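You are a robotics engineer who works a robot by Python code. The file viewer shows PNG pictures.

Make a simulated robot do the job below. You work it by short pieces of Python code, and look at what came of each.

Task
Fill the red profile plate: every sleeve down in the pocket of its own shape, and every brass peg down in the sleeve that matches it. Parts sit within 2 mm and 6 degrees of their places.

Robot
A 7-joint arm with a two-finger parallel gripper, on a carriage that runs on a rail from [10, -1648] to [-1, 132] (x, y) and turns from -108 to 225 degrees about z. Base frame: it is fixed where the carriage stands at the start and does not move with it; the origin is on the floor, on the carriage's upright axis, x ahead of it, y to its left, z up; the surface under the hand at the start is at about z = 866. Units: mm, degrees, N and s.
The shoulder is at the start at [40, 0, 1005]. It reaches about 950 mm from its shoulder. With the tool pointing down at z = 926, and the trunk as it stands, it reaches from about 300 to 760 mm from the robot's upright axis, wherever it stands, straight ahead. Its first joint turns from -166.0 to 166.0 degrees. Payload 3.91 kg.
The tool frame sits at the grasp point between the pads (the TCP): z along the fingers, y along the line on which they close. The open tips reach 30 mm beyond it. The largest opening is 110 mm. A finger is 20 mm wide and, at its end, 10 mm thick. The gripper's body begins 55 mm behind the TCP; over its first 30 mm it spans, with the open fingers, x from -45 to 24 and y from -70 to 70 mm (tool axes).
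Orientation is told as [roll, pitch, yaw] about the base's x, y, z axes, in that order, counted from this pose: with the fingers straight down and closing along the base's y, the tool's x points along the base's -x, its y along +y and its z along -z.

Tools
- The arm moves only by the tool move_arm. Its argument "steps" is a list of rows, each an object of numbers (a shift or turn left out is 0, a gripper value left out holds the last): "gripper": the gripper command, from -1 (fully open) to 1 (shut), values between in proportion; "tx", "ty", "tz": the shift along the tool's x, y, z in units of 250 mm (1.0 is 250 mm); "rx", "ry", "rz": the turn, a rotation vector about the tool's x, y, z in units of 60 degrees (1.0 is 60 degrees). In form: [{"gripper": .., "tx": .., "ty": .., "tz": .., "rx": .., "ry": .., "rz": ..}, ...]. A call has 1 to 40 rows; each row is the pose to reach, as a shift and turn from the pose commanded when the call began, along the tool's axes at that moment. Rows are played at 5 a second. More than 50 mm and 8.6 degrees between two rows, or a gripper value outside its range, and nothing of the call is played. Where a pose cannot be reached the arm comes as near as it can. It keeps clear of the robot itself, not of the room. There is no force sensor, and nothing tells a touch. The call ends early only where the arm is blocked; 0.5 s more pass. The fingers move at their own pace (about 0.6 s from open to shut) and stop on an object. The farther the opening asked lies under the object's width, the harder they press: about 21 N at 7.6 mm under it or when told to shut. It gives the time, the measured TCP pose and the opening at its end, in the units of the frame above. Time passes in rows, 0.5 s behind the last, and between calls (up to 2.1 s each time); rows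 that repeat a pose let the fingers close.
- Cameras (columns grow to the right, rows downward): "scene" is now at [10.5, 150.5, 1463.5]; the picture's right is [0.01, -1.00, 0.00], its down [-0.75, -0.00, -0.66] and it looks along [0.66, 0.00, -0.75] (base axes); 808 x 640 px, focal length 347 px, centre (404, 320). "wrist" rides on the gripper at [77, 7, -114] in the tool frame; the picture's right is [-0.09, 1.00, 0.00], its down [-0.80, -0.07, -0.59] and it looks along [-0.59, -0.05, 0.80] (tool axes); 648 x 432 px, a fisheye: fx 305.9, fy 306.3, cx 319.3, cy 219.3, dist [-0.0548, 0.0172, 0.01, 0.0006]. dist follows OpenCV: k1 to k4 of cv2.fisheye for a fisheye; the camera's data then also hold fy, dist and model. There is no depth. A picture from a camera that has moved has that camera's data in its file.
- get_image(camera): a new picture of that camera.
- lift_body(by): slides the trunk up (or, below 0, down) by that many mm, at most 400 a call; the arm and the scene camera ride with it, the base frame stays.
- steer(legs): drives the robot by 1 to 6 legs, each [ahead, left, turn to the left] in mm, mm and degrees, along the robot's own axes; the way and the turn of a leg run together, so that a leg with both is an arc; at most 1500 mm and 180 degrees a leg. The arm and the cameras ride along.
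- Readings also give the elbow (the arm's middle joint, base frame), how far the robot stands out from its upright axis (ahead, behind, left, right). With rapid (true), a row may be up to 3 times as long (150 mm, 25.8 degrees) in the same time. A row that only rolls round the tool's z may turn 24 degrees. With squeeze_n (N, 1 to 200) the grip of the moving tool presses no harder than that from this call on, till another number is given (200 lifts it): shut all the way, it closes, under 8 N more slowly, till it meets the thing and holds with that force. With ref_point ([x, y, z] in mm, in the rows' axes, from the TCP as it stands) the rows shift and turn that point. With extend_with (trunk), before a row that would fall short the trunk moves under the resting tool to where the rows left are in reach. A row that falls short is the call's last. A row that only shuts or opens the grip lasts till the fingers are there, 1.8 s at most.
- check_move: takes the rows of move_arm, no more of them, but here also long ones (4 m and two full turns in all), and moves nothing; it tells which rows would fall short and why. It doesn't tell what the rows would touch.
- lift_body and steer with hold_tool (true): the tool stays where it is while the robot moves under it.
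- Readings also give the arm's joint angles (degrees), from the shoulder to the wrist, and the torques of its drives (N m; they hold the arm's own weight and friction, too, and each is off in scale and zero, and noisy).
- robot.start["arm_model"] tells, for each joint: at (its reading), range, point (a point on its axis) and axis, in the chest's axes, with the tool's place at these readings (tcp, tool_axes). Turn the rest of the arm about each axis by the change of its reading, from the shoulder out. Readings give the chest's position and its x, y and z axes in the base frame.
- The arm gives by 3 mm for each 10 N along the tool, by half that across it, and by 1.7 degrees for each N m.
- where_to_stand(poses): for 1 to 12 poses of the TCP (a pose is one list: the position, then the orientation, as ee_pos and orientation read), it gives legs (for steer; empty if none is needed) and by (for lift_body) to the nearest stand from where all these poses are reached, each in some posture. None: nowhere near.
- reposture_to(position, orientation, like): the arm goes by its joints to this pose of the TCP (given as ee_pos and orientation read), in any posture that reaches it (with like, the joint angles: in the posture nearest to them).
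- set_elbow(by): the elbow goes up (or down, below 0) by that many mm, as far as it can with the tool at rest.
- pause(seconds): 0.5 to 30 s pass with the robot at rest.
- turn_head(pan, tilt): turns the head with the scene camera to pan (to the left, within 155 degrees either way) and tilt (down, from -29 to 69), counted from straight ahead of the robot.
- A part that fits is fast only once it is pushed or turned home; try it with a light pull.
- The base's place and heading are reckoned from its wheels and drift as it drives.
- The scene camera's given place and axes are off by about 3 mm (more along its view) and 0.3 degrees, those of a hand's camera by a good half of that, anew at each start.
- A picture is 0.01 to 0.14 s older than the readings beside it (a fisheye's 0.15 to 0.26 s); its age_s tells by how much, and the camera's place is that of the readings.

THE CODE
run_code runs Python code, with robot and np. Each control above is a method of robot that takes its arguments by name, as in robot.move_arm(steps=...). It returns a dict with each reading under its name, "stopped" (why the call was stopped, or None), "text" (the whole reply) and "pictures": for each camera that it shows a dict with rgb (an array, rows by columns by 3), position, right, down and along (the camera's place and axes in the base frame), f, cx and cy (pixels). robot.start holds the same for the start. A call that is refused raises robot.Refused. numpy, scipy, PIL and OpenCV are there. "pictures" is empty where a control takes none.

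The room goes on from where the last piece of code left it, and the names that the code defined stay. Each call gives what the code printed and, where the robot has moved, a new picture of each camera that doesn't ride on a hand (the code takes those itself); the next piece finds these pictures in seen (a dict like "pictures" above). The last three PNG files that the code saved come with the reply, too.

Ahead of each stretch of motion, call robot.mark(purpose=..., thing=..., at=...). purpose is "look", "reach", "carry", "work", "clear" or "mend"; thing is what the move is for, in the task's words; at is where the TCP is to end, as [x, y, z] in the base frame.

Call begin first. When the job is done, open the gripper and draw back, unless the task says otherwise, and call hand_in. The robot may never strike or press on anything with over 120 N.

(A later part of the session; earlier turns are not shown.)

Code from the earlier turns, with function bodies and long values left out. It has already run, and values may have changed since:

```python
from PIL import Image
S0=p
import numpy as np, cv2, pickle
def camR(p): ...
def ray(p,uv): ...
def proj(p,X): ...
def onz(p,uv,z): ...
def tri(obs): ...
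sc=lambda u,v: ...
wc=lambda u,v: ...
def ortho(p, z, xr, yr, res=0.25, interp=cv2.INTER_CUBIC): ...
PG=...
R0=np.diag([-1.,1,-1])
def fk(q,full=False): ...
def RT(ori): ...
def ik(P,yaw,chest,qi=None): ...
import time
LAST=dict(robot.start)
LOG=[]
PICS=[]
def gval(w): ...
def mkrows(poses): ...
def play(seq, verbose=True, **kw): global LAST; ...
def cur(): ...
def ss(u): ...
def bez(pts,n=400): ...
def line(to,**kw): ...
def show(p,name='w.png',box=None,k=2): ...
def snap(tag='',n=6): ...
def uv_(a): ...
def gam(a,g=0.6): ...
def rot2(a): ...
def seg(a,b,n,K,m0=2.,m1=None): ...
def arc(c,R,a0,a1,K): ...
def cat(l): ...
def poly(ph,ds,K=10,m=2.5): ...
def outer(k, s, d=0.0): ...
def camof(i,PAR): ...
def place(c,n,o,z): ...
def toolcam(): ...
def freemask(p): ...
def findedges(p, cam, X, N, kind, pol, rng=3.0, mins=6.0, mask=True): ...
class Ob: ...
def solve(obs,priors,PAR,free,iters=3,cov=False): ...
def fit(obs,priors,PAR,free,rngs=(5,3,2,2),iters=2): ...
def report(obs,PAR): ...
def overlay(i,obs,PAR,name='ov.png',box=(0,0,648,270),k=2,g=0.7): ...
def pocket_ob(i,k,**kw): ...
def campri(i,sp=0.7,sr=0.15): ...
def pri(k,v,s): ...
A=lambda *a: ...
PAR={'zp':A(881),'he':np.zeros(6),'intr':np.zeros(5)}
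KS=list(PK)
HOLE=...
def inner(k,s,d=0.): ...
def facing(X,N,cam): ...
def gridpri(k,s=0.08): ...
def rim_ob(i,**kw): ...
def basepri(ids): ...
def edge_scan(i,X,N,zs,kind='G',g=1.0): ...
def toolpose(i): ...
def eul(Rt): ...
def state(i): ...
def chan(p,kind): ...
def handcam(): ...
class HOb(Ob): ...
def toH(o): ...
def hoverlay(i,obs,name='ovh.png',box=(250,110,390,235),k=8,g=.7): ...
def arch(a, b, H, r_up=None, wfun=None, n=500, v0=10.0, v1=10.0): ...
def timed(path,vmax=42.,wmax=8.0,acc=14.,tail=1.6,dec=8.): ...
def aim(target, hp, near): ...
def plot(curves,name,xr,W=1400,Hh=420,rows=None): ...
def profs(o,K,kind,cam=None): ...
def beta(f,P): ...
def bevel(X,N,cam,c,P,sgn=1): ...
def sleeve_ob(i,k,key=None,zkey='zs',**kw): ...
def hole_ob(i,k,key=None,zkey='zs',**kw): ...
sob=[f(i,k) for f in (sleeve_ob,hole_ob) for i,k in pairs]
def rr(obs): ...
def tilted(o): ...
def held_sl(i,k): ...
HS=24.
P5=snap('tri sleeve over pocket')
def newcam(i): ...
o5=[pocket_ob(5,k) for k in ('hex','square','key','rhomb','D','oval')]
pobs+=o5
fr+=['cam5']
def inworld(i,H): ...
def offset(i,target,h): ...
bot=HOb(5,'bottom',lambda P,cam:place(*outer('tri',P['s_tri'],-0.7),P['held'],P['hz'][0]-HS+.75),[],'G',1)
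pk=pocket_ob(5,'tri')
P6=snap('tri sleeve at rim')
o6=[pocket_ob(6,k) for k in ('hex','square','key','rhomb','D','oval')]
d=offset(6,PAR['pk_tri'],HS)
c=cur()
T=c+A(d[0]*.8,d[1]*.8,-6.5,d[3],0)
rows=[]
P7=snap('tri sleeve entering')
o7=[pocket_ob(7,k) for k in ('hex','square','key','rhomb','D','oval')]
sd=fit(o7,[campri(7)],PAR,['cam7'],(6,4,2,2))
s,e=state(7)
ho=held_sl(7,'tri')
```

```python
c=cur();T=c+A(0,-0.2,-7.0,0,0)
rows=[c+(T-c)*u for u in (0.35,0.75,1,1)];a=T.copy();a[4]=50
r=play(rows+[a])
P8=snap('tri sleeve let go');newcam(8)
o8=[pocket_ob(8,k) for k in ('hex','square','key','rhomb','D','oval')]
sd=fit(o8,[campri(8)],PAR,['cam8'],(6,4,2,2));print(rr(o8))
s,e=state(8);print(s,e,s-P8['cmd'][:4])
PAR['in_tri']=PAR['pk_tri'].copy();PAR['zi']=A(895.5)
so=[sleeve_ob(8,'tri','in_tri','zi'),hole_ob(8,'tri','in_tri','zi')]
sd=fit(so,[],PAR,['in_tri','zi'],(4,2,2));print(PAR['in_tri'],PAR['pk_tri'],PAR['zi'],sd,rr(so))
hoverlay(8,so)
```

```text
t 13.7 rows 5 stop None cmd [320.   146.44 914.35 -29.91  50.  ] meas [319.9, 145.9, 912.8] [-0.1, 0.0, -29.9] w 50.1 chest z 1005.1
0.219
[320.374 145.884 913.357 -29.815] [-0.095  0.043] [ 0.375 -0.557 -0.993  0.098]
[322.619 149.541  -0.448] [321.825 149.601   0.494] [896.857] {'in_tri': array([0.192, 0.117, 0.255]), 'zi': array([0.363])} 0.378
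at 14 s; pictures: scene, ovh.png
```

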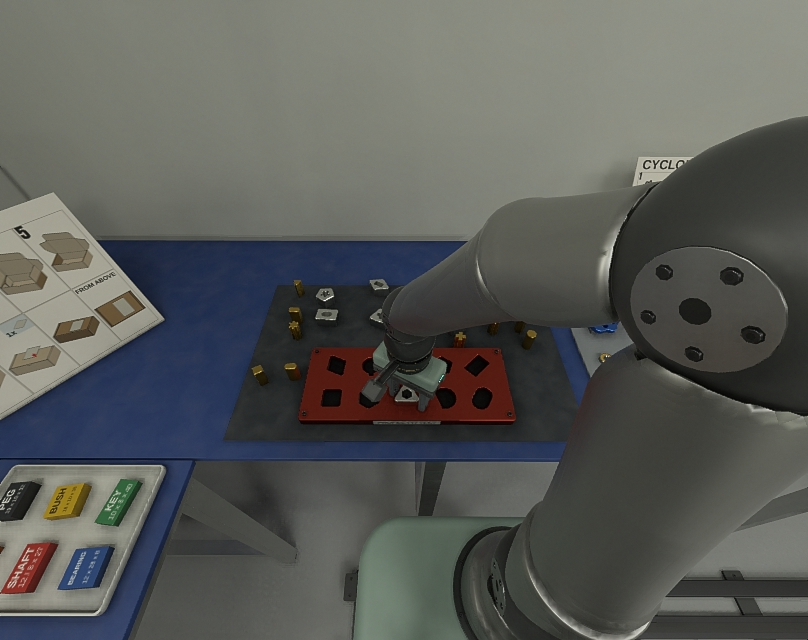

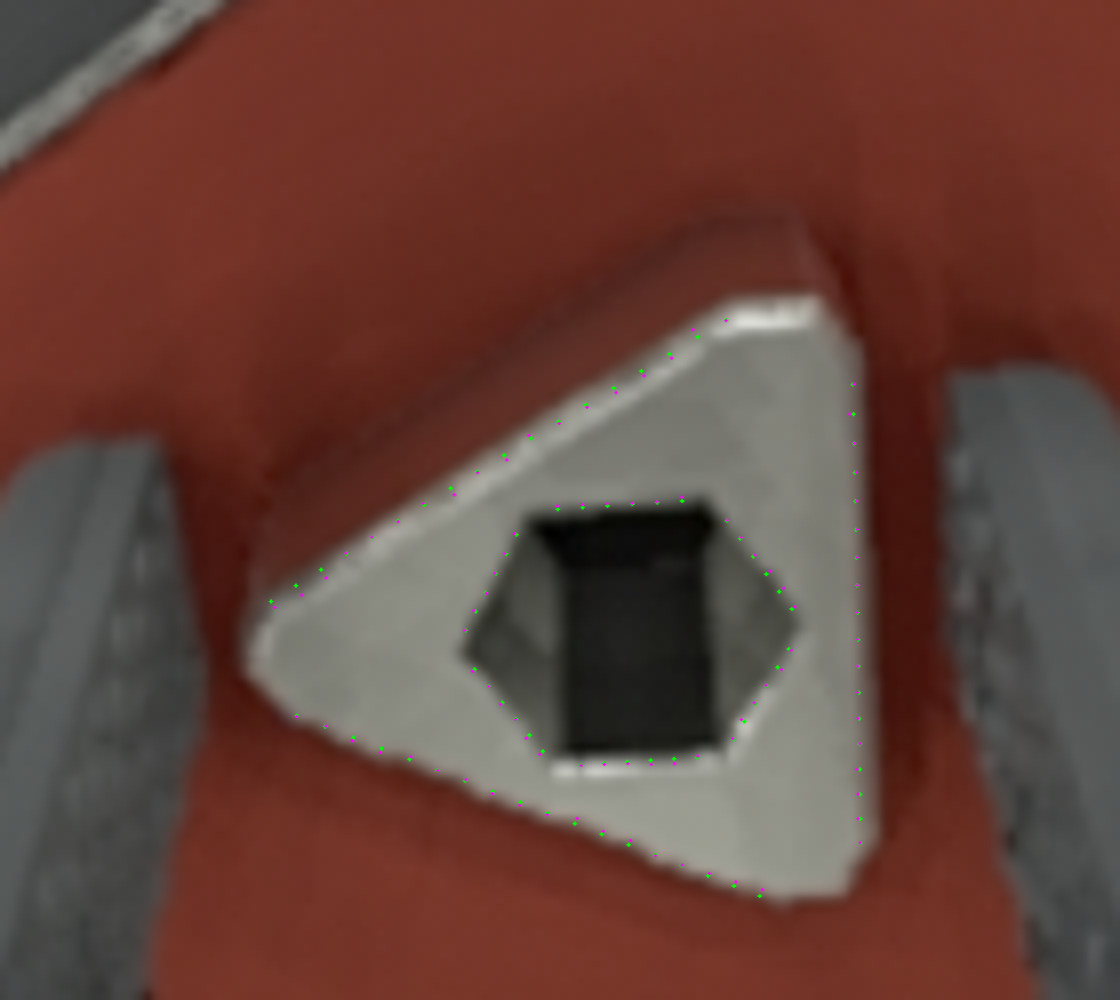

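```python
src5=r'''
def peg_ob(i,k,key=None,zkey='zg',**kw):
    key=key or 'pg_'+k
    def fn(P,cam):
        return bevel(*place(*inner(k,P['h_'+k],-P['pclr'][0]),P[key],P[zkey][0]),cam,P['cg'][0],P)
    return Ob(i,key,fn,['h_'+k,key,zkey,'pclr','cg','bet'],'R',-1,**kw)
# SCN: what stands where: name -> (kind, shape, pose key, z key)
def blockers(scn,i=None):
    B=[(n,PAR[key][:2].copy(),PAR[zk][0],(12.5 if kind=='peg' else 26.)) for n,(kind,k,key,zk) in scn.items()]
    return B
def vis(B,me,heldc=None):
    def sel(X,N,cam):
        ok=np.ones(len(X),bool);v=cam['position']-X
        for n,c,zt,rad in B:
            if n==me or zt<X[0,2]+2: continue
            for z in np.linspace(X[0,2],zt,6):
                Q=X+v*((z-X[:,2])/v[:,2])[:,None];ok&=np.linalg.norm(Q[:,:2]-c,axis=1)>rad
        if heldc is not None:
            c,z0,z1,rad=heldc
            for z in np.linspace(z0,z1,8):
                if z<X[0,2]-1: continue
                Q=X+v*((z-X[:,2])/v[:,2])[:,None];ok&=np.linalg.norm(Q[:,:2]-c,axis=1)>rad
        return ok
    return sel
OBS={};KNOWNH=set()
def mkobs(i,far=330,minpts=10):
    p=PICS[i];scn=p['scn'];B=blockers(scn);cam=camof(i,PAR);hc=None
    if p.get('holding'):
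        s,e=state(i);kind=p['holding'][0];hc=(s[:2],s[2]-(45 if kind=='sleeve' else 62),s[2]-15,30 if kind=='sleeve' else 14)
    out=[]
    filled={k for n,(kind,k,key,zk) in scn.items() if key.startswith('in_')}
    cand=[pocket_ob(i,k,sel=vis(B,None,hc)) for k in KS if k not in filled]
    for n,(kind,k,key,zk) in scn.items():
        if kind=='sleeve':
            cand.append(sleeve_ob(i,k,key,zk,sel=vis(B,n,hc),sig=0.35,mins=10))
            if k in KNOWNH and not any(kk=='pin_'+HOLE[k] for _,_,kk,_ in scn.values()): cand.append(hole_ob(i,k,key,zk,sel=vis(B,n,hc),sig=0.35,mins=8))
        elif k in KNOWNP: cand.append(peg_ob(i,k,key,zk,sel=vis(B,n,hc),sig=0.4,mins=10))
    v0=vis(B,None,hc);ro=rim_ob(i);ro.sel=lambda X,N,cam:v0(X,N,cam)&(facing(X,N,cam)<-0.1)&(np.linalg.norm(X-cam['position'],axis=1)<far);cand.append(ro)
    for o in cand:
        X,N=o.fn(PAR,cam)
        if o.name!='rim' and np.linalg.norm(X.mean(0)-cam['position'])>far: continue
        if ((X-cam['position'])@cam['along']).max()<20: continue
        o.meas(PAR,4)
        if o.ok.sum()>=minpts: out.append(o)
    OBS[i]=out;return out
def snap2(tag,holding=None):
    p=snap(tag);p['scn']=dict(SCN);p['holding']=holding;newcam(p['idx']);return p['idx']
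'''
open('lib5.py','w').write(src5);exec(src5)
PAR.update(sl_pent=A(584,339,36),sl_rhomb=A(620,215,57.8),sl_hex=A(591,142,18),sl_oval=A(561,74.4,88),sl_square=A(612,11,59.4),sl_key=A(566.4,-94.4,-24))
PAR.update(zg=A(905.3),pclr=A(0.7),cg=A(0.75))
for k,v in PG.items(): PAR['pg_'+k]=np.r_[onz(S0,sc(*v),905.3)[0,:2]+[-6,0],0]
KNOWNP=set();KNOWNH={'tri','trap','D','rect'}
SCN={**{'s'+k:('sleeve',k,'sl_'+k,'zs') for k in KS},**{'p'+k:('peg',k,'pg_'+k,'zg') for k in PG}}
for i in range(4):PICS[i]['scn']=dict(SCN)
del SCN['stri']
for i in range(4,8):PICS[i]['scn']=dict(SCN);PICS[i]['holding']=('sleeve','tri')
SCN['stri']=('sleeve','tri','in_tri','zi');PICS[8]['scn']=dict(SCN)
PAR['zi'][0]=896.3
new=['pent','rhomb','hex','oval','square','key']
o0=[sleeve_ob(0,k) for k in new]+[sleeve_ob(i,'pent') for i in (2,3)]
sd=fit(o0,[pri('sl_'+k,PAR['sl_'+k],A(3,3,5)) for k in new],PAR,['sl_'+k for k in new],(3,2,2));report(o0,PAR)
for k in new:print(k,PAR['sl_'+k],sd['sl_'+k])
ro=[rim_ob(i) for i in range(9)];fit(ro,[],PAR,['rim'],(8,4,2,2));print(PAR['rim']);report(ro,PAR)
def grid(im,xr,yr,res,step=10):
    im=im.copy()
    for x in np.arange(np.ceil(xr[0]/step)*step,xr[1],step):
        v=int((xr[1]-x)/res);cv2.line(im,(0,v),(12,v),(255,255,0),1);cv2.putText(im,'%d'%x,(14,v+4),0,.4,(255,255,0),1)
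    for y in np.arange(np.ceil(yr[0]/step)*step,yr[1],step):
        u=int((yr[1]-y)/res);cv2.line(im,(u,0),(u,12),(255,255,0),1);cv2.putText(im,'%d'%y,(u-10,24),0,.4,(255,255,0),1)
    return im
def patch(i,c,z,half=20,res=0.125,g=.75):
    xr=(c[0]-half,c[0]+half);yr=(c[1]-half,c[1]+half)
    im=grid(gam(ortho(camof(i,PAR),z,xr,yr,res),g),xr,yr,res)[:int(2*half/res),:int(2*half/res)].copy();cv2.putText(im,'pic %d'%i,(int(2*half/res)-70,int(2*half/res)-8),0,.5,(0,255,255),1);return im
def sheet(ims,n,name):
    ims=list(ims)
    while len(ims)%n: ims.append(ims[0]*0)
    Image.fromarray(np.vstack([np.hstack(ims[j:j+n]) for j in range(0,len(ims),n)])).save(name)
sheet([patch(i,PAR['pg_'+k],905.3) for k,i in [('cross',3),('round',2),('hex',0),('star5',2),('D',0),('tri',1),('rect',1),('star6',1),('square',1),('oval',1)]],5,'pegs.png')
overlay(0,o0,PAR,box=(380,90,630,200),k=6)
```

```text
pic 0 sl_pent 55 mean 0.05 rms 0.31
  pic 0 sl_rhomb 56 mean -0.04 rms 0.16
  pic 0 sl_hex 54 mean -0.07 rms 0.26
  pic 0 sl_oval 56 mean 0.01 rms 0.17
  pic 0 sl_square 16 mean -0.04 rms 0.16
  pic 0 sl_key 46 mean -0.04 rms 0.28
  pic 2 sl_pent 55 mean -0.06 rms 0.17
  pic 3 sl_pent 54 mean -0.01 rms 0.24
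pent [587.485 341.794  38.804] [0.097 0.105 0.59 ]
rhomb [622.648 218.96   59.301] [0.244 0.315 1.092]
hex [593.565 144.822  18.114] [0.248 0.277 1.804]
oval [563.448  76.862  86.073] [0.181 0.262 1.47 ]
square [612.958  11.936  64.287] [0.432 0.632 1.759]
key [569.209 -92.725 -23.247] [0.217 0.274 1.128]
[ 79.026 193.881]
  pic 0 rim 65 mean -0.07 rms 0.15
  pic 1 rim 118 mean 0.01 rms 0.24
  pic 2 rim 72 mean 0.11 rms 0.25
  pic 3 rim 66 mean 0.09 rms 0.22
  pic 4 rim 65 mean 0.04 rms 0.29
  pic 5 rim 37 mean -0.27 rms 0.38
  pic 6 rim 38 mean -0.29 rms 0.37
  pic 7 rim 33 mean -0.32 rms 0.43
  pic 8 rim 30 mean -0.30 rms 0.38
at 14 s; pictures: pegs.png, ov.png
```

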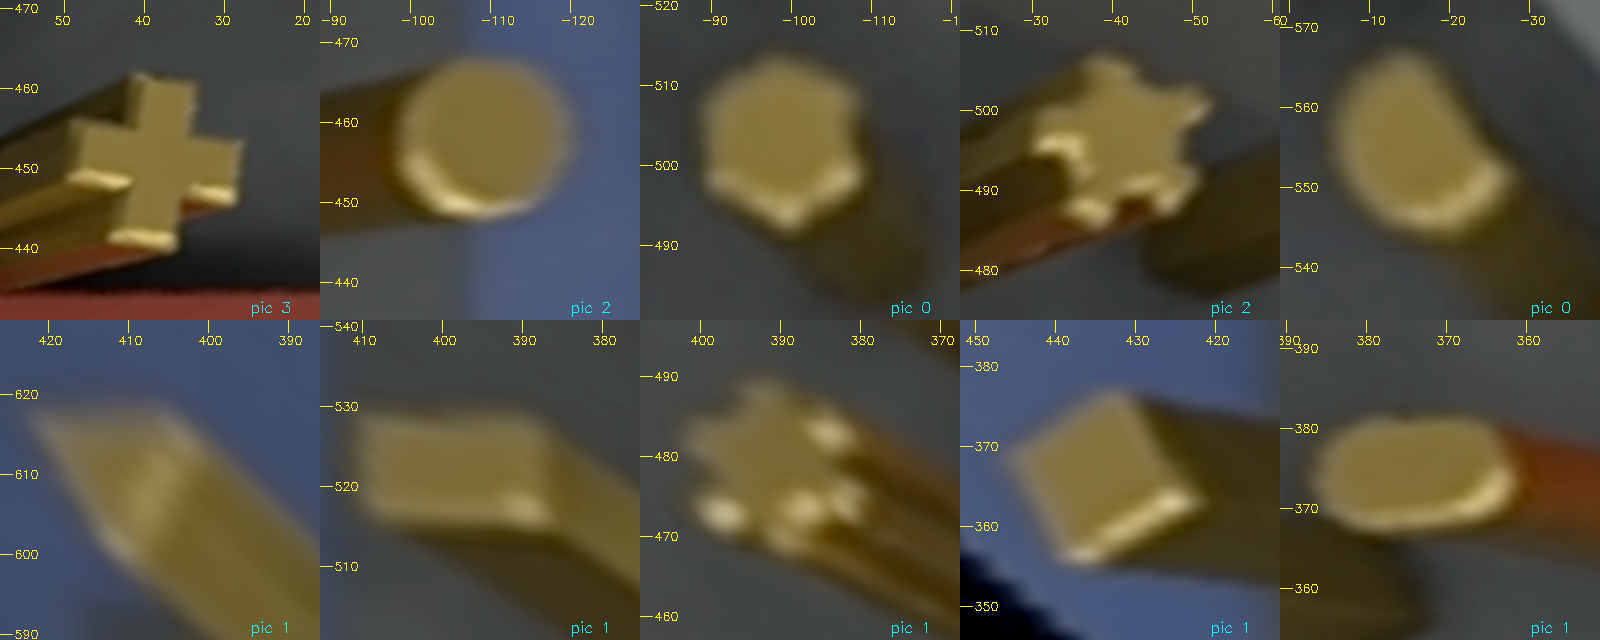

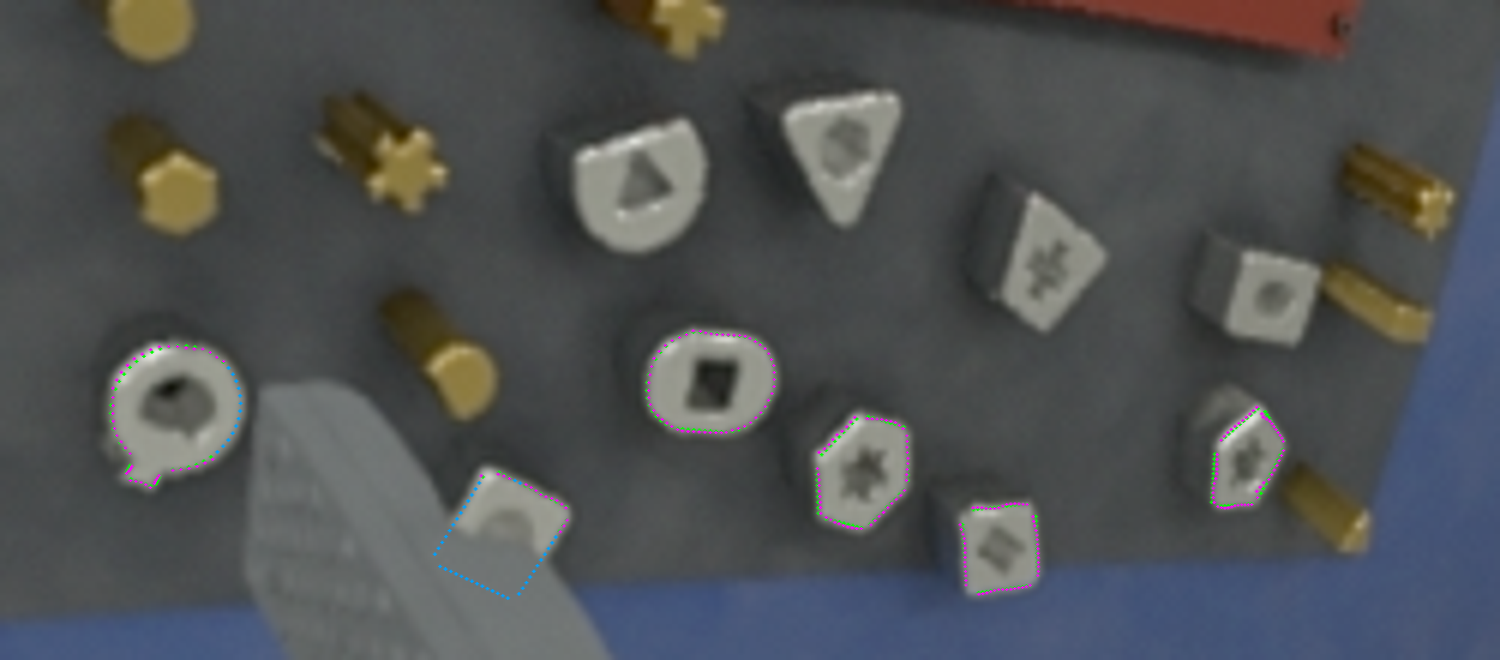

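```python
PAR.update(pg_cross=A(451,38.7,-8),pg_round=A(458,-109.5,0),pg_hex=A(503,-98.5,2),pg_star5=A(496,-40.5,16),pg_D=A(555.5,-16.5,-62),pg_tri=A(612,410,58),pg_rect=A(522,398,88),pg_star6=A(479,390.5,10),pg_square=A(366.5,433.5,30),pg_oval=A(374,374,94))
PAR.update(h_round=A(10.5),h_D=A(11.5,5.5),h_star5=A(11.5,2.8,7.5),h_star6=A(11.5,2.5,8),h_rect=A(11.5,7),h_square=A(9))
KNOWNP={'cross','round','hex'}
def globalfit(ids,extra=[],rngs=(2,2),remake=True):
    if remake:
        for i in ids: mkobs(i,far=520 if i==0 else 340)
    obs=[o for i in ids for o in OBS[i]]
    fr=set(['he','plate','pitch']+extra+['cam%d'%i for i in ids]+['pk_'+k for k in KS])
    for o in obs: fr|=set(o.deps)
    fr-={'bet','cs','ch','cg'}|{'ho_'+k for k in KS if k not in FREEHO};fr=sorted(fr|set(extra))
    weak=[pri(k,PAR[k],3.) for k in fr if k[:3] in('sl_','pg_','in_','ho_','pin') or k[:2] in('h_','s_')]
    sd=fit(obs,basepri(ids)+weak+EXTRAPRI,PAR,fr,rngs);print('rms',rr(obs),len(obs));return sd
FREEHO={'D'};EXTRAPRI=[];PAR['ho_trap'][:]=0
t0=time.time();sd=globalfit(range(9),rngs=(3,2,2));print(time.time()-t0)
for k in ('zp','zs','zi','zg','clr','pclr','pitch','he','plate','rim','in_tri','pk_tri','pg_cross','pg_round','pg_hex','h_round','h_hex','h_cross'):print(k,PAR[k],sd[k])
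for i in range(9): s,e=state(i);print(i,s,e,s-PICS[i]['cmd'][:4],rr(OBS[i]))
src6=r'''
def shape_pts(kind,k):
    c,n=(outer(k,PAR['s_'+k],1.5) if kind=='sleeve' else inner(k,PAR['h_'+k],0.5));return c
def hull(c): return cv2.convexHull(c.astype(np.float32))
def clearance(rows,skip=(),holding=None,start=None):
    from scipy.spatial import cKDTree
    R=np.vstack([cur() if start is None else start,rows]);D=np.vstack([np.linspace(R[j],R[j+1],8) for j in range(len(R)-1)])
    best={}
    things=[(n,place(shape_pts(kind,k),shape_pts(kind,k),PAR[key],0)[0][:,:2],PAR[zk][0]) for n,(kind,k,key,zk) in SCN.items() if n not in skip]
    for n,c,zt in things:
        tree=cKDTree(c);H=hull(c)
        for q in D:
            if np.linalg.norm(q[:2]-c.mean(0))>130: continue
            h=max(q[4],LAST['gripper_width'] if holding else 0)/2+1
            pts=[[x,sg*(h+y),z] for sg in(1,-1) for x in(-10,0,10) for y,z in((0,-30),(10,-30),(10,-15),(10,-5),(18,-4),(18,10))]
            if holding:
                hc=place(shape_pts(*holding),shape_pts(*holding),PAR['held'],0)[0][::2,:2]
                pts+=[[*a,PAR['hz'][0]-(25 if holding[0]=='sleeve' else 40)+dz] for a in hc for dz in(0,12)]
            pts=np.array(pts);W=np.c_[pts[:,:2]@rot2(q[3]).T+q[:2],pts[:,2]+q[2]]
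            dh=tree.query(W[:,:2])[0];near=np.where(dh<25)[0]
            for j in near:
                if cv2.pointPolygonTest(H,(float(W[j,0]),float(W[j,1])),False)>0: dh[j]=0
            d=np.hypot(dh,np.maximum(W[:,2]-zt,0)).min();best[n]=min(best.get(n,99),d)
    return [(n,round(float(d),1)) for n,d in sorted(best.items(),key=lambda a:a[1])[:4]]
def near_ang(a,ref,per): return ref+(a-ref+per/2)%per-per/2
def locate(i,movers=(),rngs=(5,3,2,2)):
    mkobs(i);obs=OBS[i];movers=[m for m in movers if any(m in o.deps for o in obs)]
    sd=fit(obs,[campri(i)]+[pri(m,PAR[m],A(2,2,4)) for m in movers],PAR,['cam%d'%i]+movers,rngs)
    s,e=state(i);print('pic',i,'tool',s.round(2),'tilt',e.round(2),'err',(s-PICS[i]['cmd'][:4]).round(2),'rms',rr(obs),'n',len(obs),'sd',sd['cam%d'%i].round(2));return s
'''
open('lib6.py','w').write(src6);exec(src6)
o=PAR['sl_square'];T=np.r_[o[:2],937,near_ang(o[2],-30,90),52]
rows=timed(arch(cur(),T,958,v0=14));print(T,len(rows),clearance(rows))
```

```text
rms 0.229 105
23.08339810371399
zp [883.627] [1.558]
zs [890.077] [1.569]
zi [896.551] [1.639]
zg [908.007] [1.553]
clr [0.672] [0.036]
pclr [0.502] [0.059]
pitch [35.817 69.727] [0.075 0.14 ]
he [ 0.589 -0.884 -0.598 -0.178 -0.071  0.065] [0.775 1.082 1.293 0.064 0.077 0.092]
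plate [357.814 149.615   0.349] [0.731 0.728 0.108]
rim [ 78.92  193.569] [0.159 0.393]
in_tri [323.104 149.181  -0.404] [0.796 0.765 0.306]
pk_tri [321.999 149.37    0.48 ] [0.762 0.757 0.367]
pg_cross [450.402  40.118  -7.418] [0.716 0.72  0.415]
pg_round [ 457.635 -106.784    0.951] [0.839 0.82  2.521]
pg_hex [501.875 -99.611   2.576] [0.834 0.813 2.003]
h_round [10.423] [0.096]
h_hex [9.352] [0.042]
h_cross [10.857  4.36 ] [0.066 0.05 ]
0 [ 438.209 -223.968 1204.206    0.016] [ 0.    -0.053] [-1.191  1.032 -0.394 -0.084] 0.228
1 [ 392.115   75.904 1023.947   -0.06 ] [-0.494  0.107] [ 0.115  0.904 -1.053 -0.16 ] 0.239
2 [484.963 106.792 948.41  -19.829] [-0.076  0.014] [-0.935 -1.255 -3.59   0.171] 0.234
3 [487.29  108.545 912.327 -18.53 ] [-0.095  0.056] [-0.251  0.518 -0.056 -0.14 ] 0.246
4 [486.492 105.566 908.558 -18.016] [-0.137  0.082] [-0.125 -0.671 -1.146 -0.138] 0.229
5 [318.16  143.588 930.492 -30.303] [-0.071 -0.241] [-0.999 -1.14  -0.258  0.163] 0.212
6 [319.26  144.695 928.063 -30.29 ] [-0.072 -0.229] [-0.862 -1.596  0.213 -0.153] 0.198
7 [319.315 145.471 921.293 -29.818] [-0.362 -0.13 ] [-0.684 -1.17  -0.057  0.095] 0.196
8 [320.672 145.614 913.373 -29.778] [-0.097 -0.043] [ 0.674 -0.826 -0.977  0.134] 0.243
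[612.958  11.936 937.    -25.713  52.   ] 15 [('stri', 5.0), ('ssquare', 18.6), ('pD', 20.0), ('pcross', 20.0)]
at 14 s; pictures: none, as the robot has not moved
```

```python
rows=timed(arch(cur(),T,960,v0=14))
robot.mark(purpose='reach',thing='square sleeve',at=[float(T[0]),float(T[1]),910])
r=play(rows)
i=snap2('above square sleeve');s=locate(i,['sl_square','sl_key','sl_oval','sl_hex','sl_D']);print(PAR['sl_square'])
overlay(i,OBS[i],PAR,box=(0,0,648,280),k=2)
sheet([patch(i,PAR['sl_'+k],890,30,.12) for k in ('square','key','oval','hex')]+[patch(i,PAR['pg_'+k],908,30,.12) for k in ('D','star5')],3,'p.png')
```

```text
t 17.0 rows 15 stop None cmd [612.96  11.94 937.   -25.71  52.  ] meas [613.8, 12.5, 935.4] [-0.1, 0.0, -26.0] w 51.0 chest z 1005.5
pic 9 tool [613.09  12.38 936.91 -25.85] tilt [-0.3   0.36] err [ 0.13  0.44 -0.09 -0.14] rms 0.455 n 8 sd [0.32 0.39 0.11 0.08 0.1  0.03]
[612.564  13.276  65.025]
at 17 s; pictures: scene, ov.png, p.png
```

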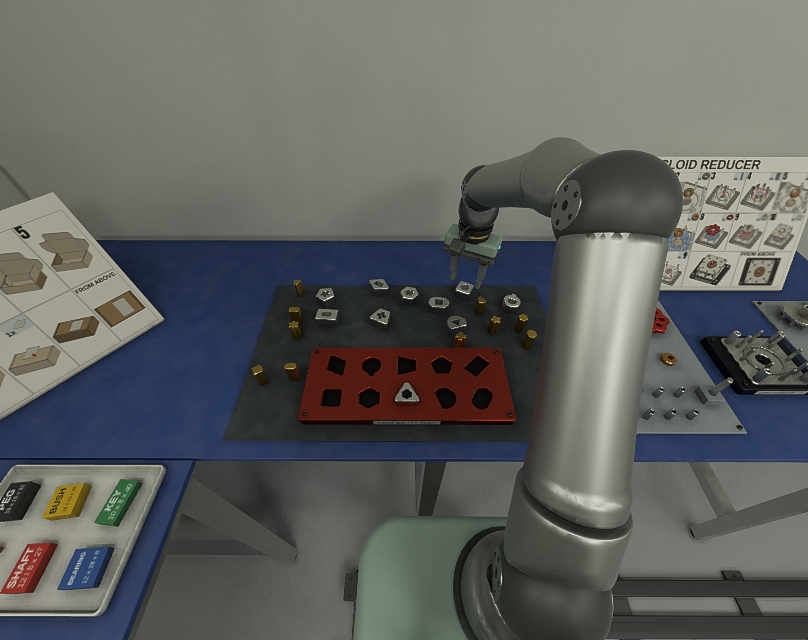

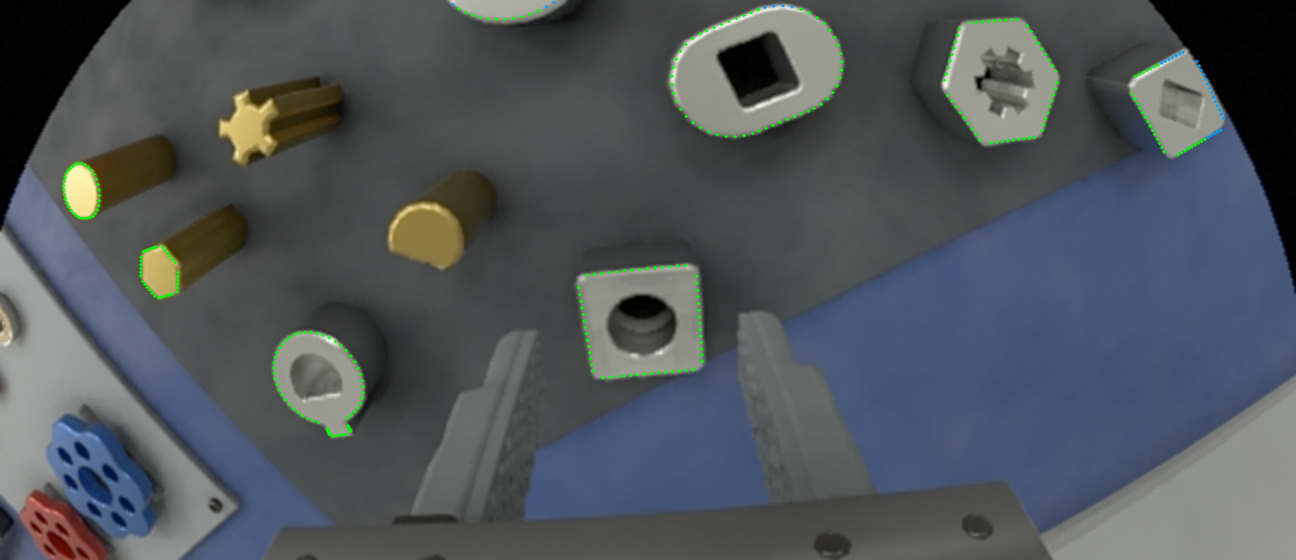

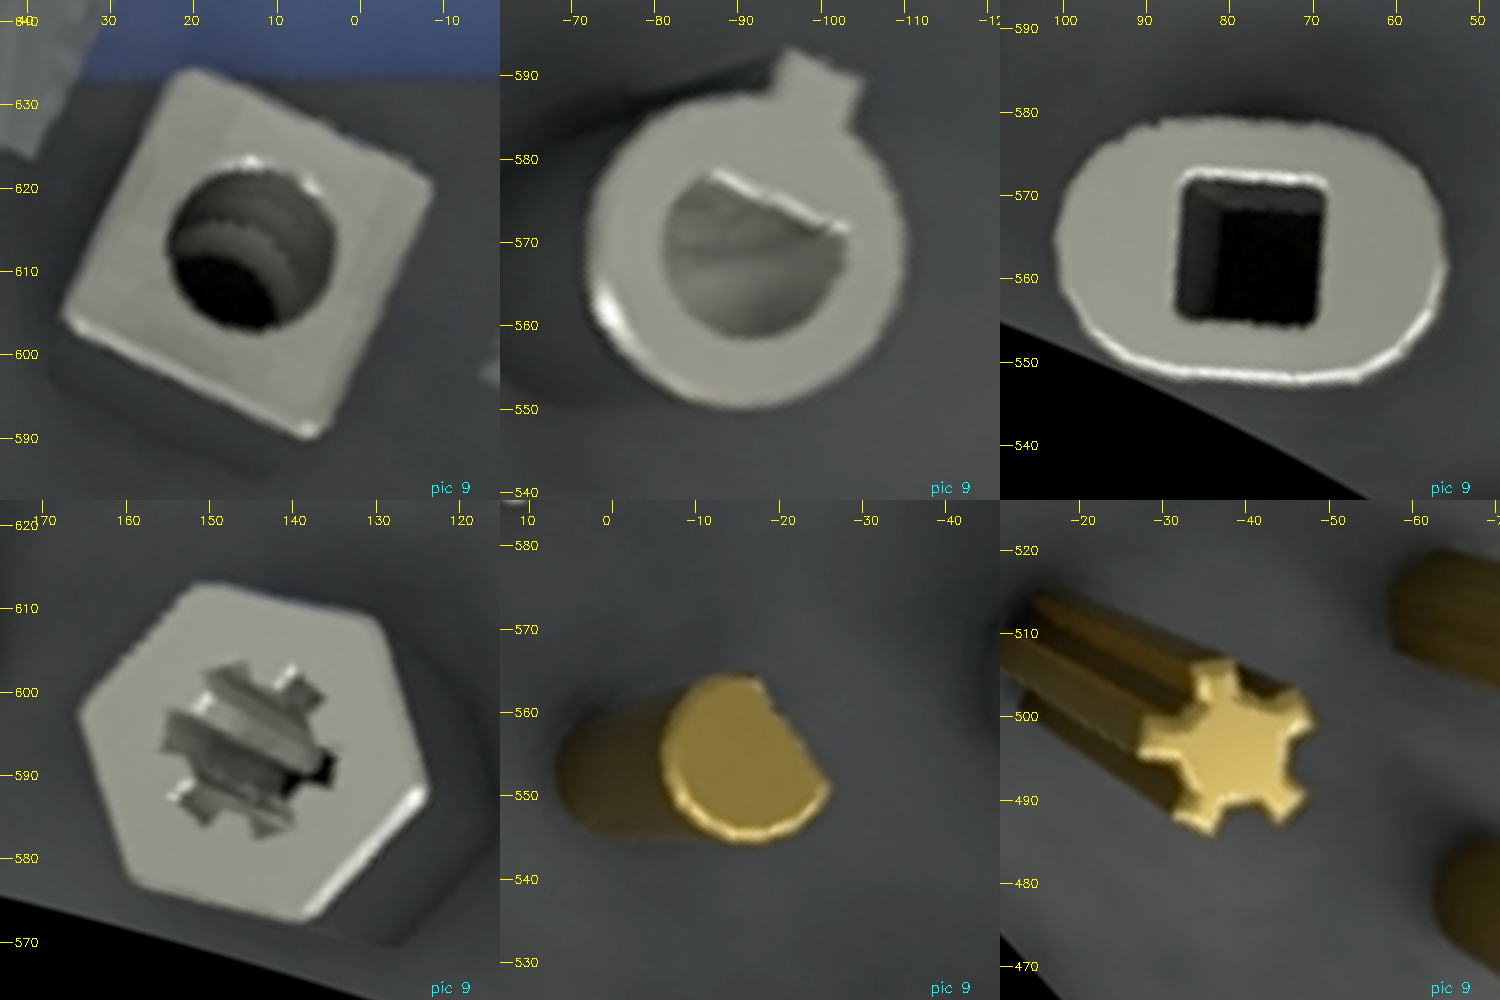

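```python
PAR.update(h_D=A(10.7,6.2),h_star5=A(11,2.9,7.3),h_star6=A(10.7,2.8,7.5),h_square=A(9),pg_D=A(554.5,-16.3,-57),pg_star5=A(496,-38.2,14),sl_key=A(569,-91.3,-24))
KNOWNH|={'square','key','oval','hex'};KNOWNP|={'D','star5'}
sd=globalfit(range(10),rngs=(3,2,2))
report(OBS[9],PAR)
for k in ('zp','zs','zi','zg','clr','pclr','pitch','he','sl_square','h_round','h_D','h_star5','h_star6','h_square'):print(k,PAR[k],sd[k])
s,e=state(9);print(s,e,s-PICS[9]['cmd'][:4])
overlay(9,OBS[9],PAR,box=(20,20,370,230),k=5);overlay(9,OBS[9],PAR,'ov1.png',box=(325,0,625,90),k=5)
sheet([patch(9,PAR['sl_rhomb'],890,30,.12),patch(3,PAR['sl_pent'],890,30,.12),patch(2,PAR['sl_pent'],890,30,.12)],3,'p.png')
```

```text
rms 0.254 127
  pic 9 sl_rhomb 30 mean -0.00 rms 0.11
  pic 9 sl_key 59 mean -0.10 rms 0.30
  pic 9 sl_key_hole 36 mean 0.04 rms 0.30
  pic 9 sl_square 56 mean -0.31 rms 0.47
  pic 9 sl_square_hole 36 mean 0.05 rms 0.33
  pic 9 sl_hex 54 mean -0.19 rms 0.32
  pic 9 sl_hex_hole 54 mean 0.00 rms 0.28
  pic 9 sl_D 11 mean 0.27 rms 0.83
  pic 9 sl_oval 52 mean 0.13 rms 0.37
  pic 9 sl_oval_hole 32 mean 0.02 rms 0.28
  pic 9 pg_D 36 mean -0.14 rms 0.49
  pic 9 pg_star5 42 mean 0.26 rms 0.72
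  pic 9 pg_hex 36 mean 0.53 rms 0.76
  pic 9 pg_round 36 mean 0.76 rms 1.00
zp [883.575] [1.543]
zs [890.017] [1.548]
zi [896.453] [1.62]
zg [907.97] [1.541]
clr [0.579] [0.028]
pclr [0.484] [0.043]
pitch [35.845 69.788] [0.064 0.116]
he [ 0.034 -0.897 -0.644 -0.18   0.017 -0.05 ] [0.692 1.046 1.277 0.06  0.07  0.081]
sl_square [612.927  12.329  65.114] [0.656 0.654 0.383]
h_round [10.236] [0.056]
h_D [10.835  6.295] [0.084 0.139]
h_star5 [10.734  2.713  7.298] [0.122 0.099 2.997]
h_star6 [10.646  2.5    7.5  ] [0.102 0.073 3.   ]
h_square [8.766] [0.063]
[613.136  11.604 937.203 -25.973] [-0.136  0.086] [ 0.178 -0.332  0.203 -0.26 ]
at 17 s; pictures: ov.png, ov1.png, p.png
```

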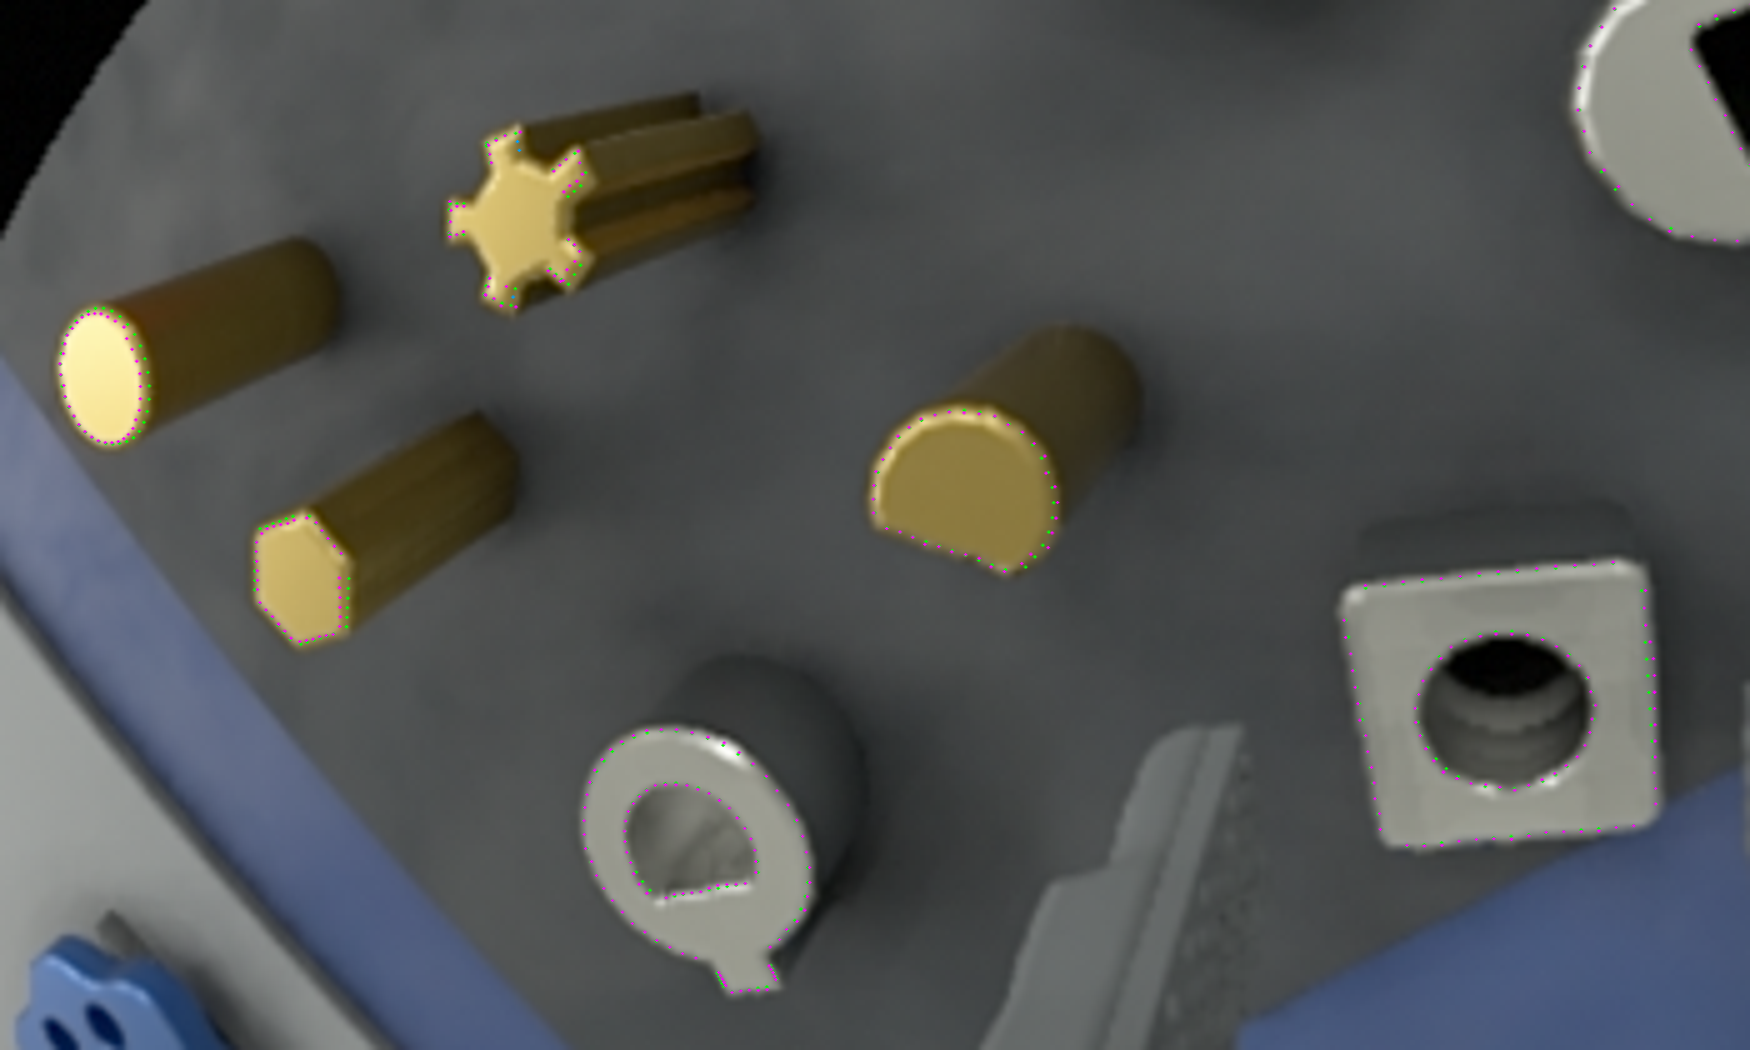

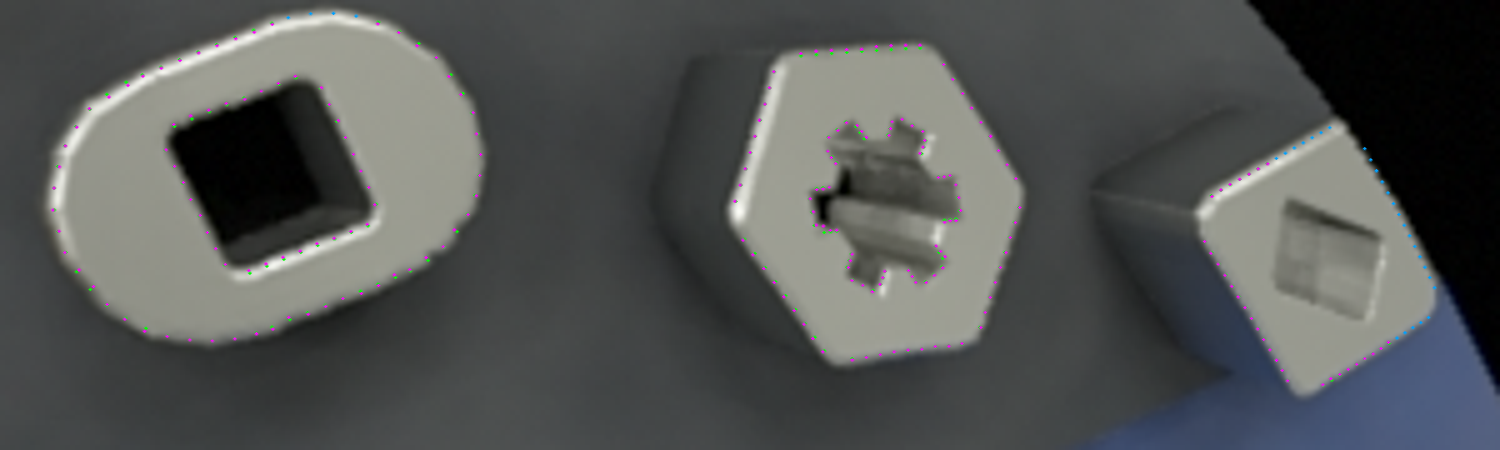

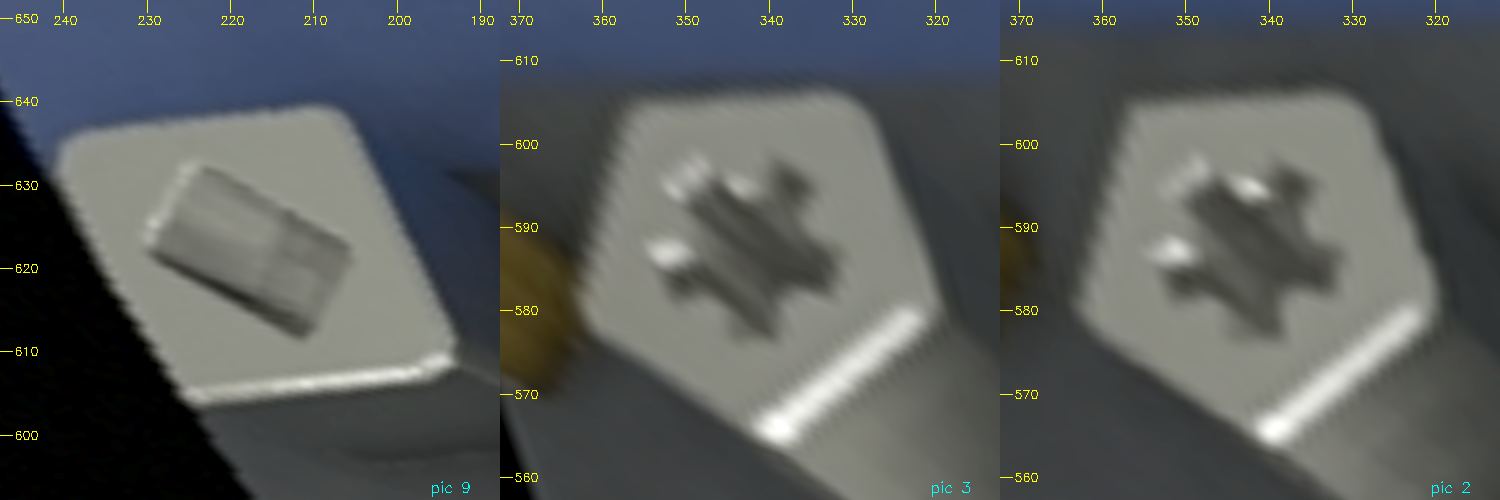

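```python
HS=25.;DEPTH=12.
src7=r'''
def grip(rows):
    a=rows[-1].copy();a[4]=0;return play(np.vstack([rows,a]))
def after_grip(k):
    del SCN['s'+k];i=snap2('holding %s sleeve'%k,('sleeve',k));s=locate(i)
    o=PAR['sl_'+k];PAR['hz']=A(PAR['zs'][0]-s[2]);PAR['ht'][:]=0
    PAR['held']=np.r_[rot2(-s[3])@(o[:2]-s[:2]),o[2]-s[3]];pr_=PAR['held'].copy()
    ho=held_sl(i,k)
    if k not in KNOWNH: ho=ho[:1]
    fit(ho,[],PAR,['held'],(5,3,2,2));print('held',PAR['held'],'before closing',pr_,'hz',PAR['hz'],'rms',rr(ho))
    sv={n:PAR[n].copy() for n in('held','hz','ht')}
    fit(ho,[],PAR,['held','hz','ht'],(2,2));print('  free fit',PAR['held'],PAR['hz'],PAR['ht'],rr(ho));PAR.update(sv)
    for o in ho:o.meas(PAR,2)
    hoverlay(i,ho,k=6);return i
def to_pocket(k,name,sym,yawnear,H=964,gap=4.):
    t=PAR['pk_'+k].copy();t[2]=near_ang(t[2],yawnear+PAR['held'][2],360/sym);TARGET[:]=t
    a=aim(t,PAR['held'],yawnear);zh=PAR['zp'][0]+gap+HS-PAR['hz'][0]
    T=np.r_[a[:2],zh,a[2],0];rows=timed(arch(cur(),T,H,v0=12,v1=14));cl=clearance(rows,holding=('sleeve',k));print('to',T,len(rows),cl)
    assert cl[0][1]>4
    robot.mark(purpose='carry',thing=name,at=[float(T[0]),float(T[1]),float(zh-gap-DEPTH)])
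    play(rows);return look_pocket(k,'over pocket')
def look_pocket(k,tag):
    i=snap2(k+' sleeve '+tag,('sleeve',k));s=locate(i)
    ho=held_sl(i,k)
    if k not in KNOWNH: ho=ho[:1]
    fit(ho,[],PAR,['held'],(3,2,2));d=offset(i,TARGET,HS);print('held',PAR['held'],rr(ho),'to go',d,'gap %.2f'%(d[2]-PAR['zp'][0]))
    return i,d
def enter(d,zrim,inn=4.5,gain=0.9):
    c=cur();gap=d[2]-zrim;T=c+A(d[0]*gain,d[1]*gain,-gap-inn,d[3],0);rows=[]
    big=np.hypot(d[0],d[1])>0.7
    zz=[gap*.15,gap*.35,gap*.6,gap*.9,gap+inn*.35,gap+inn*.8,gap+inn] if big else [gap*.3,gap*.65,gap+inn*.1,gap+inn*.6,gap+inn]
    uu=[.45,.85,1,1,1,1,1] if big else [.7,1,1,1,1]
    for u,z in zip(uu,zz):
        a=c+(T-c)*u;a[2]=c[2]-z;rows.append(a)
    return play(rows)
def seat(k,d,name):
    c=cur();T=c+A(d[0]*.5,d[1]*.5,PAR['zp'][0]-DEPTH+0.7-d[2],0,0)
    a=T.copy();a[4]=LAST['gripper_width']+11
    play([c+(T-c)*u for u in (0.4,0.8,1)]+[a])
    PAR['in_'+k]=TARGET.copy();SCN['s'+k]=('sleeve',k,'in_'+k,'zi')
    i=snap2(k+' sleeve let go');locate(i,['in_'+k]);print('seated off',PAR['in_'+k]-TARGET)
    ob=[o for o in OBS[i] if 'in_'+k in o.deps];sv={n:PAR[n].copy() for n in('zi','in_'+k)}
    fit(ob,[],PAR,['in_'+k,'zi'],(2,2));print('  free z',PAR['zi'],'usual',sv['zi'],rr(ob));PAR.update(sv)
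    hoverlay(i,ob,k=6);return i
TARGET=np.zeros(3)
'''
open('lib7.py','w').write(src7);exec(src7)
o=PAR['sl_square'];want=np.r_[o[:2],PAR['zs'][0]+19.7,near_ang(o[2],-30,90)]
s,e=state(9);T=np.r_[cur()[:4]+(want-s),46];print(T)
grip(line(T,vmax=20,acc=8))
i=after_grip('square')
```

```text
[612.749  12.661 909.513 -24.626  46.   ]
t 18.7 rows 6 stop None cmd [612.75  12.66 909.51 -24.63   0.  ] meas [613.4, 12.7, 906.0] [0.0, 0.2, -24.8] w 34.5 chest z 1005.5
pic 10 tool [612.15  12.67 907.95 -24.63] tilt [-0.14  0.21] err [-0.6   0.01 -1.56 -0.01] rms 0.39 n 10 sd [0.16 0.1  0.05 0.03 0.07 0.02]
held [ 1.202  0.185 89.971] before closing [ 0.849  0.017 89.745] hz [-17.937] rms 0.397
  free fit [ 1.381  0.17  89.973] [-18.242] [ 0.38  -0.779] 0.377
at 19 s; pictures: scene, ovh.png
```

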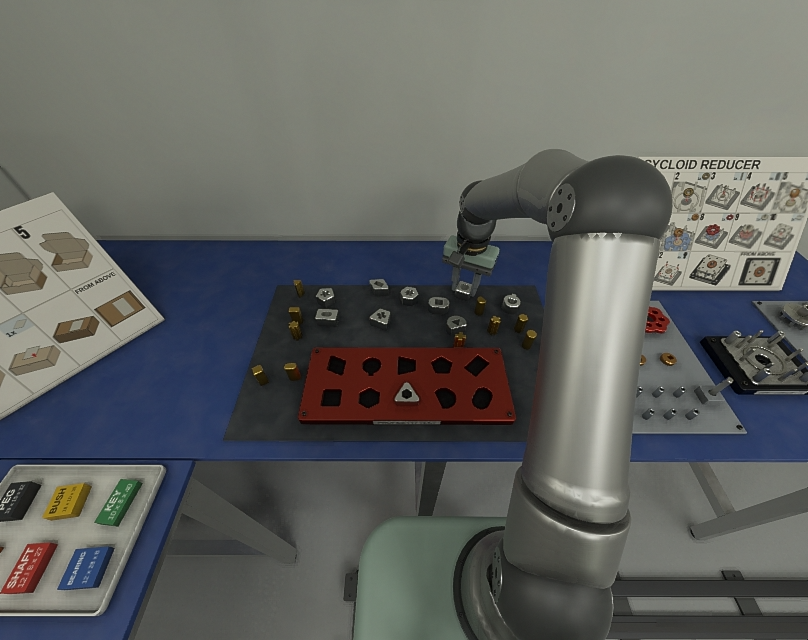

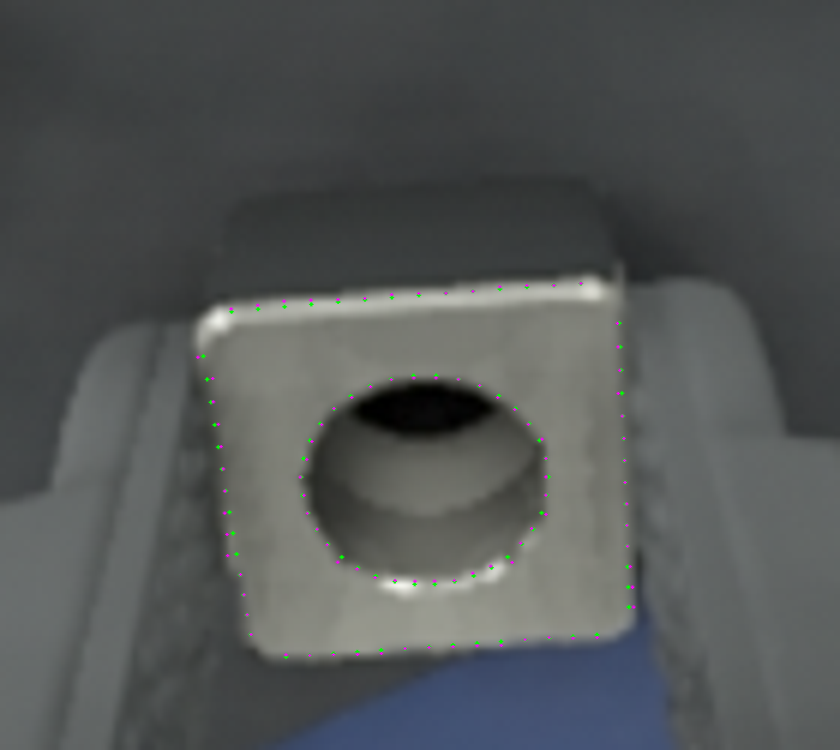

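```python
i,d=to_pocket('square','square sleeve',4,0)
overlay(i,OBS[i],PAR,box=(0,0,648,280),k=2)
```

```text
to [319.423 288.544 930.512   0.527   0.   ] 17 [('pD', 22.4), ('soval', 25.7), ('sD', 32.2), ('strap', 39.2)]
t 22.5 rows 17 stop None cmd [319.42 288.54 930.51   0.53   0.  ] meas [320.7, 288.1, 929.0] [0.2, -0.1, 0.3] w 34.5 chest z 1006.0
pic 11 tool [320.45 288.81 929.18   0.39] tilt [ 0.08 -0.1 ] err [ 1.03  0.27 -1.33 -0.14] rms 0.377 n 8 sd [0.25 0.19 0.23 0.05 0.08 0.04]
held [ 1.244  0.235 89.804] 0.423 to go [ -1.091  -0.335 886.245   0.303] gap 2.67
at 23 s; pictures: scene, ov.png
```

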